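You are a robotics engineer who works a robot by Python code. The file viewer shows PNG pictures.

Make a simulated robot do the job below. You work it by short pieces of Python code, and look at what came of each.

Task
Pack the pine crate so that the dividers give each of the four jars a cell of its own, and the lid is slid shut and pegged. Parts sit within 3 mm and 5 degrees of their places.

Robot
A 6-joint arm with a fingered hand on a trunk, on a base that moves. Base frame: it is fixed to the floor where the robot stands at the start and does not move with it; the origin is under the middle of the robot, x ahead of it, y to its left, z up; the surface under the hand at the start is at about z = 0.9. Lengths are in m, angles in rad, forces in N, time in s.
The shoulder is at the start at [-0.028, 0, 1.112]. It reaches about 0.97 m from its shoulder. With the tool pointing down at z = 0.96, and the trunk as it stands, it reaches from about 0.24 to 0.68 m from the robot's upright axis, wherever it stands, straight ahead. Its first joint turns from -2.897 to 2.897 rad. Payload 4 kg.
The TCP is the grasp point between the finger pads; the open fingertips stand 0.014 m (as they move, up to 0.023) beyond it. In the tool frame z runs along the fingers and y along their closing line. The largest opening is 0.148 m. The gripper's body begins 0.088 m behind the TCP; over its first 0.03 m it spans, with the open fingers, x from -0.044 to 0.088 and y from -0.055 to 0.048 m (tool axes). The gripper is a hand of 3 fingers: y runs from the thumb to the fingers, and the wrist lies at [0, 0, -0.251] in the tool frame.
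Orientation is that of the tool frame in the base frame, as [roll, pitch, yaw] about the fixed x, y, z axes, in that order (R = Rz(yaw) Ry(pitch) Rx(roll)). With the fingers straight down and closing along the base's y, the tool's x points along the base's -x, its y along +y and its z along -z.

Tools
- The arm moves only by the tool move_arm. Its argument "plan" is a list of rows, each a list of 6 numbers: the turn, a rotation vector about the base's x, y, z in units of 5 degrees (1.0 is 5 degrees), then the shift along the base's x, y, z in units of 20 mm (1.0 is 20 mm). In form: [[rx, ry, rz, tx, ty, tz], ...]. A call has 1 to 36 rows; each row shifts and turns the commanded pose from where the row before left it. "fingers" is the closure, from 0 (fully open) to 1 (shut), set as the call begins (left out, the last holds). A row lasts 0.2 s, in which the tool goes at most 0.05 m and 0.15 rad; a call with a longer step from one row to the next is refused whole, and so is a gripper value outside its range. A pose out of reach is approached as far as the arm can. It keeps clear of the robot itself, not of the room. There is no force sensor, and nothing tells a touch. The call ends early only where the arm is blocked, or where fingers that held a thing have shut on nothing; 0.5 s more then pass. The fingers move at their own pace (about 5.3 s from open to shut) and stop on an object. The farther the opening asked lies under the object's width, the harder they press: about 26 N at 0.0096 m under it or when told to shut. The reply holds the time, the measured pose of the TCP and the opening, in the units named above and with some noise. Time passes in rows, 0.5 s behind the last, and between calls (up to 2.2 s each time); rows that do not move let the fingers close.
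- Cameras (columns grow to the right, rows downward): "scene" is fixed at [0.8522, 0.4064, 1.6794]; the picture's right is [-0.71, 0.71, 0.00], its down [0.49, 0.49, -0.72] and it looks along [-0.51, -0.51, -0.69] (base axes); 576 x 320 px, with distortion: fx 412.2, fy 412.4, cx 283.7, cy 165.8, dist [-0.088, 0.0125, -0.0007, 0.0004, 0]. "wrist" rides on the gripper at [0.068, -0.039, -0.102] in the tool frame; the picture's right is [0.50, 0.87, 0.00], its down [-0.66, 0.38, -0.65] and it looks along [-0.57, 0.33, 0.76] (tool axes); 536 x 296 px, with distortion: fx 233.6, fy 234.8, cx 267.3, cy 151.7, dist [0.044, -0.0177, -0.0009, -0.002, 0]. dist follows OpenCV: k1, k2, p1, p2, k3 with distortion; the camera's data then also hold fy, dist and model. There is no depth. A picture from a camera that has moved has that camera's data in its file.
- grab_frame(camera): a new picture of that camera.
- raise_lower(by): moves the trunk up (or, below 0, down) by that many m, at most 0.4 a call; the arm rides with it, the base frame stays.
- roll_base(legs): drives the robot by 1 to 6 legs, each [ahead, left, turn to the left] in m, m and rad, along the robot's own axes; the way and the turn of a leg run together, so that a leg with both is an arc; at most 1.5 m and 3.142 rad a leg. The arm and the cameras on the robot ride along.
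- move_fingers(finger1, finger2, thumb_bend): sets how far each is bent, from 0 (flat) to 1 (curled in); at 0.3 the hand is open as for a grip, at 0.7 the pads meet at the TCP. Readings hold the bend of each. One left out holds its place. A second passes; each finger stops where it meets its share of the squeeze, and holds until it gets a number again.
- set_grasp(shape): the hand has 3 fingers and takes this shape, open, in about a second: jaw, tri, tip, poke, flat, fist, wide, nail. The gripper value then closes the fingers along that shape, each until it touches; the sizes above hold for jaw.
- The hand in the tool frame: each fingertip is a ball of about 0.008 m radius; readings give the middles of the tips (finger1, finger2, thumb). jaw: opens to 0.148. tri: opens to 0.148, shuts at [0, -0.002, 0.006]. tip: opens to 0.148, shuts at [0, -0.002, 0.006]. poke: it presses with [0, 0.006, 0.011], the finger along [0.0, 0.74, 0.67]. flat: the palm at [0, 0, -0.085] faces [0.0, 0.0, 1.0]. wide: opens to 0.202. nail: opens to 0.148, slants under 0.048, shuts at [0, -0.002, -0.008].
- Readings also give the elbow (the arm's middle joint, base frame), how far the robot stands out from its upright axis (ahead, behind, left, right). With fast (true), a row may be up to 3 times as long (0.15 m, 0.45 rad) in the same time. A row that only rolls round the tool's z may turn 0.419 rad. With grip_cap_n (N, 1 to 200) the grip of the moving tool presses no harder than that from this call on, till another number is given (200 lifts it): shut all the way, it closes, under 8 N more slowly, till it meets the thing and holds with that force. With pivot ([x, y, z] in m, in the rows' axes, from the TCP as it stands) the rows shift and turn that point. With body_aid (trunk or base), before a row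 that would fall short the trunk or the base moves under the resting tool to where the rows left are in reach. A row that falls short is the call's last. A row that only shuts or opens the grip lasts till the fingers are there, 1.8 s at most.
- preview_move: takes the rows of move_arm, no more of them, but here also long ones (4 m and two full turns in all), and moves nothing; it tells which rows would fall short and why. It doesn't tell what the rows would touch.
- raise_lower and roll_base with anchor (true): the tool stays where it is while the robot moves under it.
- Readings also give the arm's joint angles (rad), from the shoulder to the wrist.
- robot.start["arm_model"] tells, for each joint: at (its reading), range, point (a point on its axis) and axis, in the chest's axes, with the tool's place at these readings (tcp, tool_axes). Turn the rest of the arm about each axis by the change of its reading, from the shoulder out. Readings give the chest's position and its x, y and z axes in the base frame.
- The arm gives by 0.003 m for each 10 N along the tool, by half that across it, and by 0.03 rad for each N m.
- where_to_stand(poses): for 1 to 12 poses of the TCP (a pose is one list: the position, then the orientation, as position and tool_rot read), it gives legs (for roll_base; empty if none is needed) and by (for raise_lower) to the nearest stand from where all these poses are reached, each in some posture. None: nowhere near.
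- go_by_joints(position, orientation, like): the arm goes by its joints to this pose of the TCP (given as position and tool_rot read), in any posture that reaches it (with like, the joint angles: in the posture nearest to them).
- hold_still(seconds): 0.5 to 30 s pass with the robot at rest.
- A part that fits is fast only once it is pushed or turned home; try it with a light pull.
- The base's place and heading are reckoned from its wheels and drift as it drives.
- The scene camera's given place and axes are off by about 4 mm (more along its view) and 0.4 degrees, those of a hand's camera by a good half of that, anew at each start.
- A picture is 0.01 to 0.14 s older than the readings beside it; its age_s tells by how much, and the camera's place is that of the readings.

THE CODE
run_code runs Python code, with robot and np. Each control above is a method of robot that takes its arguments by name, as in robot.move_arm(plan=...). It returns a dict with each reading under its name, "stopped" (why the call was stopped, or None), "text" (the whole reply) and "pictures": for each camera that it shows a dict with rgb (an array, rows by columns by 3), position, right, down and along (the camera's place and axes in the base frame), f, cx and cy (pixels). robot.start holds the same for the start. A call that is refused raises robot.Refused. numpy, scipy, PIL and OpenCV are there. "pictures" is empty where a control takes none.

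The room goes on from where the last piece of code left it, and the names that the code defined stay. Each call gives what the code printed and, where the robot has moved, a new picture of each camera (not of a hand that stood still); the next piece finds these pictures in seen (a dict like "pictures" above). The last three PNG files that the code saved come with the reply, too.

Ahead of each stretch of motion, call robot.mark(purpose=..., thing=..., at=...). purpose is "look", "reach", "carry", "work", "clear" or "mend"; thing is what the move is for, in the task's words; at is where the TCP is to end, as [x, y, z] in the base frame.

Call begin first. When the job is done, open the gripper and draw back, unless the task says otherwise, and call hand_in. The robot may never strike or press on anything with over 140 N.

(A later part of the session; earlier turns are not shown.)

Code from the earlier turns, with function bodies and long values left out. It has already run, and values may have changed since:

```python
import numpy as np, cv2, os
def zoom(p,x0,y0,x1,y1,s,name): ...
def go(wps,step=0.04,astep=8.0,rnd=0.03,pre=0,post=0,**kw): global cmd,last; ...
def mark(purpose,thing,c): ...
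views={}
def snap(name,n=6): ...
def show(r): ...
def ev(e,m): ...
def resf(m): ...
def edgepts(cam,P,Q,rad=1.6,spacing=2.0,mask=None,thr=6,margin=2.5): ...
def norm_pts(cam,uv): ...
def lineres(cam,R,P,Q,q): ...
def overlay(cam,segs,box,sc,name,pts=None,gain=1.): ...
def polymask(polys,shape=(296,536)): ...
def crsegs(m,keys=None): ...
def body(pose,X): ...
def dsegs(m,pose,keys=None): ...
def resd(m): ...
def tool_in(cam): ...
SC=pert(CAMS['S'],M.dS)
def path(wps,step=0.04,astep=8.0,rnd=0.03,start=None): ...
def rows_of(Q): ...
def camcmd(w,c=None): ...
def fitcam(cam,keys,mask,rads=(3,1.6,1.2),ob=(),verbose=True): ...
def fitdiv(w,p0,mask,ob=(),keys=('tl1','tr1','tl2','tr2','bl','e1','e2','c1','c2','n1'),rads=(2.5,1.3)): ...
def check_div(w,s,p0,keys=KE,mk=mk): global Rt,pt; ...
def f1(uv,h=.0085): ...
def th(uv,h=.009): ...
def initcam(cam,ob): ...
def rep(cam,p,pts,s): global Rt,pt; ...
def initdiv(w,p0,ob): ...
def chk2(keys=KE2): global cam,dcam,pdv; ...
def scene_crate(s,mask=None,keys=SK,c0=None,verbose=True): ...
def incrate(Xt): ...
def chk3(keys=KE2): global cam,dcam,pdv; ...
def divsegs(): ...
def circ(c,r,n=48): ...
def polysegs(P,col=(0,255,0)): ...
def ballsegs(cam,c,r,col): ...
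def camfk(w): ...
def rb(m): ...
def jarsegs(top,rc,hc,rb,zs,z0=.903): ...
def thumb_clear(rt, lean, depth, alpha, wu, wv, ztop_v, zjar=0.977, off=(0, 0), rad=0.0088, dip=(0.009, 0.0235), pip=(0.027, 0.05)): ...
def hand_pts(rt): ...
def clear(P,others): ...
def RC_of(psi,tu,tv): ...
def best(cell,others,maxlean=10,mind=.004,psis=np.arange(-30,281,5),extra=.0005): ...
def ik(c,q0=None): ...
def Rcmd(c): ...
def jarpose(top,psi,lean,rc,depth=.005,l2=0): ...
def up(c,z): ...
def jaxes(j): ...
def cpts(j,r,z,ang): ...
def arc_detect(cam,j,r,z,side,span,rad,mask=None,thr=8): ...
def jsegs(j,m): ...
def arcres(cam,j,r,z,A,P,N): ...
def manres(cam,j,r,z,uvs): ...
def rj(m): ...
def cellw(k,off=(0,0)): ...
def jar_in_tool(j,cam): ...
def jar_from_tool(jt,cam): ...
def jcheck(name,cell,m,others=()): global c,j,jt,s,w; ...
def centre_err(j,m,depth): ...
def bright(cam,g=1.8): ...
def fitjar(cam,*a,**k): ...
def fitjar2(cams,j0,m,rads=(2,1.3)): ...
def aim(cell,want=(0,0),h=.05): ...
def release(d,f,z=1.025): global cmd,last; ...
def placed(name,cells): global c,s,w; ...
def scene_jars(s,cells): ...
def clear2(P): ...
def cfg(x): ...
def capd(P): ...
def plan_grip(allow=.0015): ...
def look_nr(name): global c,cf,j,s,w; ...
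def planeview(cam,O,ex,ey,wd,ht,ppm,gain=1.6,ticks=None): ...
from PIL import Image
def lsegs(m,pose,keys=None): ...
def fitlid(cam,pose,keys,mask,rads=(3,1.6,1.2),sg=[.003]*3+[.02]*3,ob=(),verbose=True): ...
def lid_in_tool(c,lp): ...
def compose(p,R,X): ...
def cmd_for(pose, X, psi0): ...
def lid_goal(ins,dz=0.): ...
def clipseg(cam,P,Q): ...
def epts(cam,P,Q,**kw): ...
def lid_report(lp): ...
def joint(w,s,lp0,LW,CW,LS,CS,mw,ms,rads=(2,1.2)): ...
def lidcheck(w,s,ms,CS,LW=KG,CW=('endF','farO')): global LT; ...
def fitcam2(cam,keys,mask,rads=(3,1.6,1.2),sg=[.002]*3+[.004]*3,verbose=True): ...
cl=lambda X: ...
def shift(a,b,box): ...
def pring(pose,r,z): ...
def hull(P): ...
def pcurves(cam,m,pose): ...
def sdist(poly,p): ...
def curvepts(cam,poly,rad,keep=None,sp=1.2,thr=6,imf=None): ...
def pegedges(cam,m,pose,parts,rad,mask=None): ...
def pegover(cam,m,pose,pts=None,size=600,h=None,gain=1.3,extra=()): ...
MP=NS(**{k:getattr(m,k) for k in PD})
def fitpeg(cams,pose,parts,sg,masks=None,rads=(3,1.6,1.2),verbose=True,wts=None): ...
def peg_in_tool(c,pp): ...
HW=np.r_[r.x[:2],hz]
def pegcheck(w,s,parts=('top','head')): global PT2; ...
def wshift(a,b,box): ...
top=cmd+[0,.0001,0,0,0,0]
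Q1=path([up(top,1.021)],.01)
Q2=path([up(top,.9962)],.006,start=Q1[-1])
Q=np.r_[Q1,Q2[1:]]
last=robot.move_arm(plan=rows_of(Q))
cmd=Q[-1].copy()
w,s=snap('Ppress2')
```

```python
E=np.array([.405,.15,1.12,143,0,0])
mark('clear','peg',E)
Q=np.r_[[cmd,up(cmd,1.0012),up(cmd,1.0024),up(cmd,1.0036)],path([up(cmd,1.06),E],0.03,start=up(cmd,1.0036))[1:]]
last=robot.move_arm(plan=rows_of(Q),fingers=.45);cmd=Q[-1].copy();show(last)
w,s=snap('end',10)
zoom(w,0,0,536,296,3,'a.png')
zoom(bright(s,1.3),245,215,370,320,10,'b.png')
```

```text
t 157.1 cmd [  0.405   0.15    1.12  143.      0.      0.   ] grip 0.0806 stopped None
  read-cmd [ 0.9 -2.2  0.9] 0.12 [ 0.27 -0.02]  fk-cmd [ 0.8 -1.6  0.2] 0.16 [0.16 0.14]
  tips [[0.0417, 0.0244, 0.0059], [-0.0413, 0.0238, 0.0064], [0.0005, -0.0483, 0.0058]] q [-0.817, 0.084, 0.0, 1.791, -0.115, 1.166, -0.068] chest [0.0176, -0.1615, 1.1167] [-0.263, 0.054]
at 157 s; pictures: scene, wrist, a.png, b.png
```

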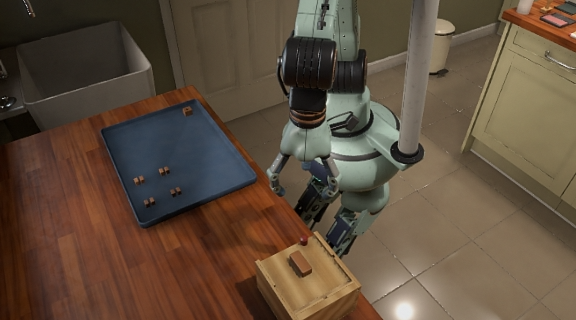

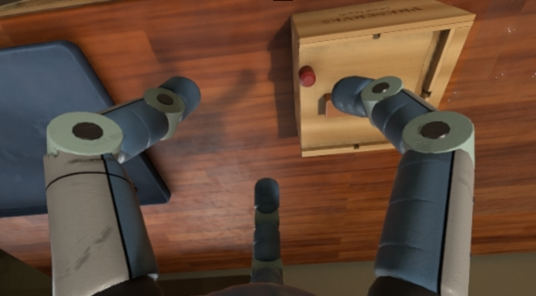

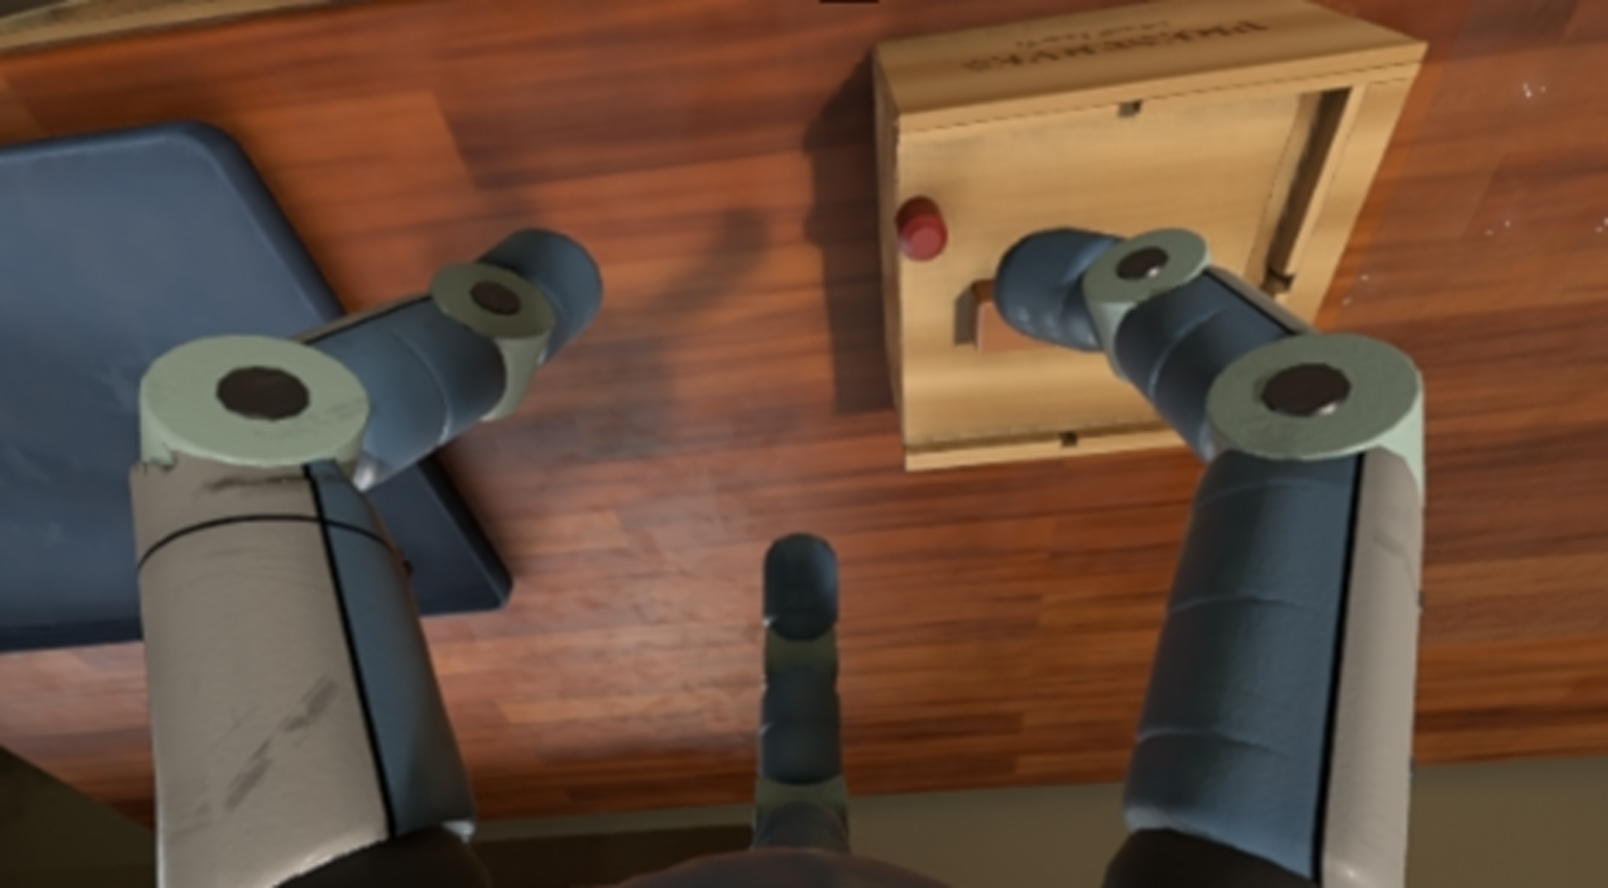

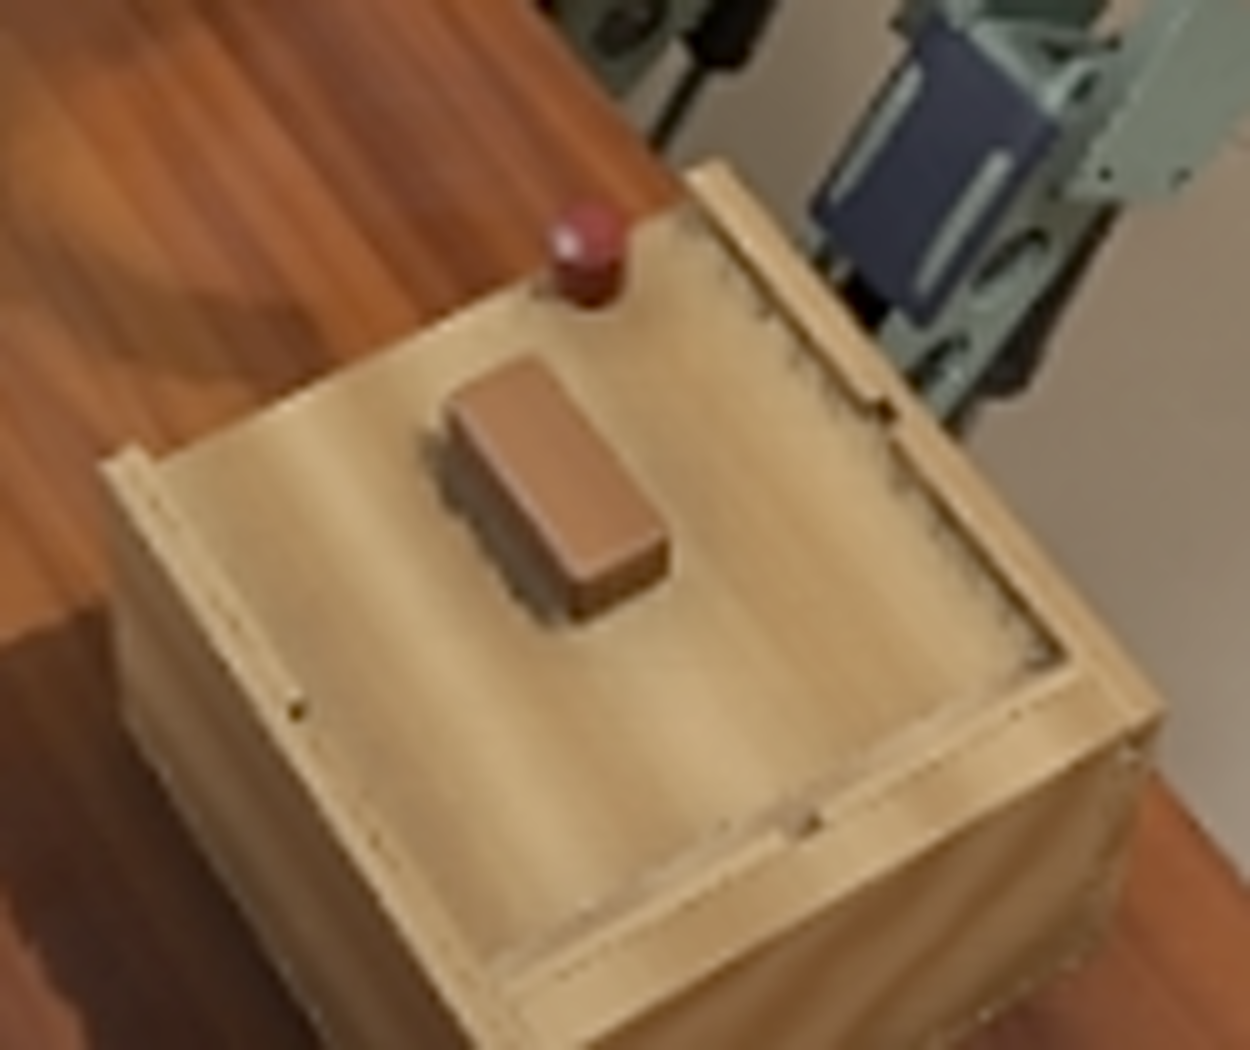

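```python
mkE=polymask([[(328,80),(400,72),(445,108),(480,120),(480,296),(370,296),(395,150),(365,120),(330,115)]])
c,pts=fitcam2(camfk(w),['nearO','farO','backO','endF'],mkE)
sc=dict(SC,rgb=s['rgb'])
pf,ED=fitpeg([c,sc],np.r_[HW+[0,0,.019],0,0,0],[['top','head'],['head']],[.001,.001,.004,.1,.1],rads=(2,1.4,1.2),wts=[.4,.5])
print('peg top vs hole mm',(pf[:3]-HW)*1e3,'tilt deg',np.degrees(pf[3:5]),'tip in crate',cl(body(pf,[0,0,-MP.Lp]))*1e3)
scene_crate(s,keys=['nearO','farO','backO','endN','endF'])
print('handle shift px since lid release',shift('Ppre','end',(286,252,316,280)))
Image.fromarray(np.hstack([pegover(c,MP,pf,ED[0],size=800,h=22),pegover(sc,MP,pf,ED[1],size=800,h=12)])).save('a.png')
```

```text
d [ 0.0005  0.     -0.0003  0.0018 -0.0031 -0.0017] +- [0.0005 0.0009 0.0007 0.0029 0.0023 0.0017]
rms 0.15028089020635013 n 179
d [ 0.0004 -0.0002 -0.      0.0018 -0.015 ] +- [0.0002 0.0001 0.0005 0.01   0.0127]
rms 0.6149988627797004 n 74
peg top vs hole mm [ 0.2659 -0.2582 18.9545] tilt deg [ 0.1039 -0.8568] tip in crate [-35.8088 -67.5496 -24.9369]
crate moved mm [-0.16  0.57] deg -0.27
handle shift px since lid release (array([-0.017, -0.048], dtype=float32), 0.998)
at 157 s; pictures: a.png
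```

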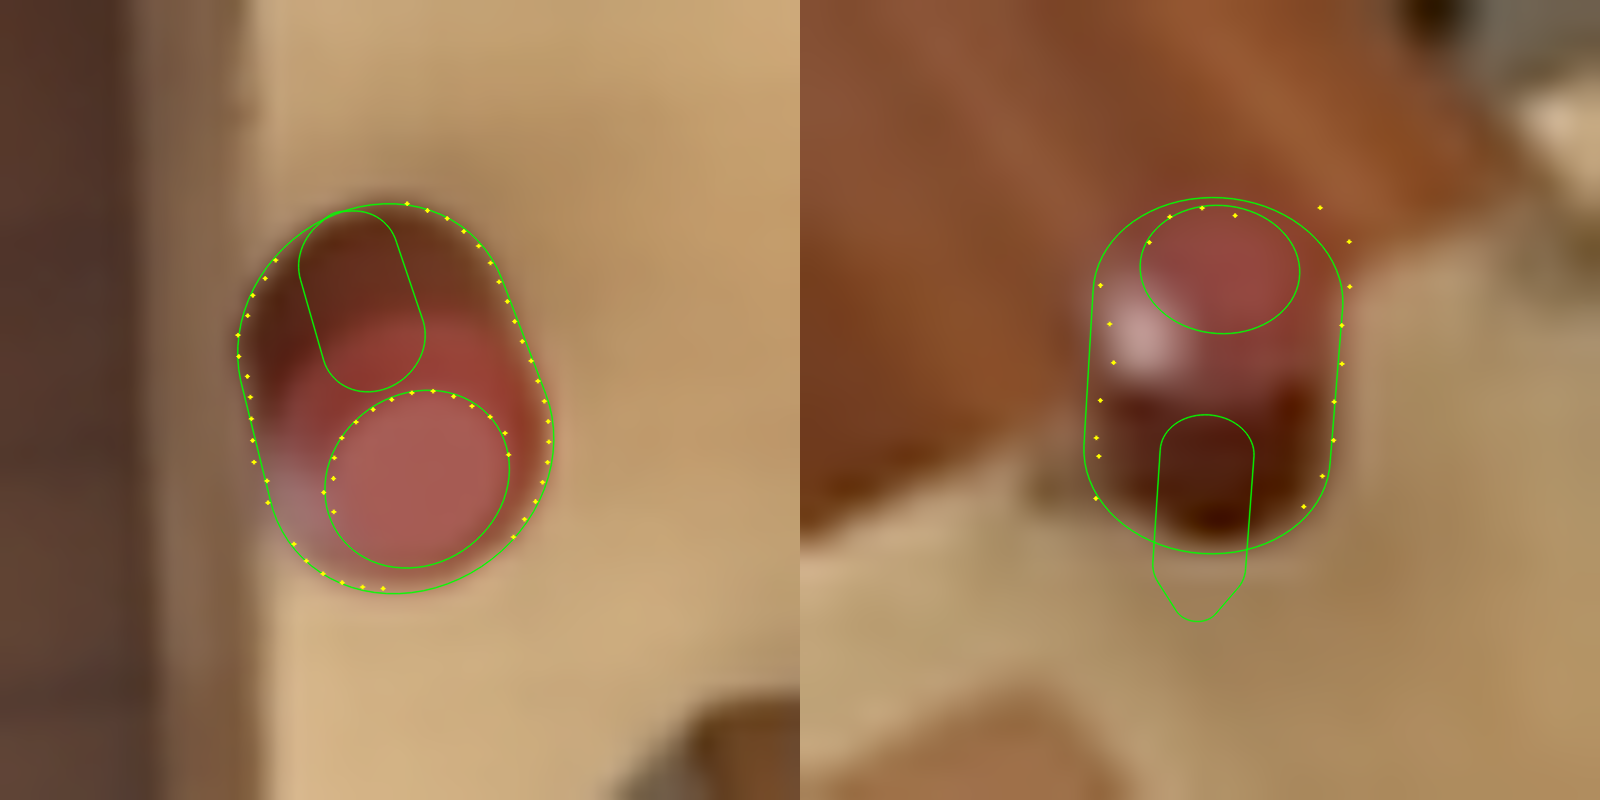

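Request:
hand_in()

```text
Handed in.
```

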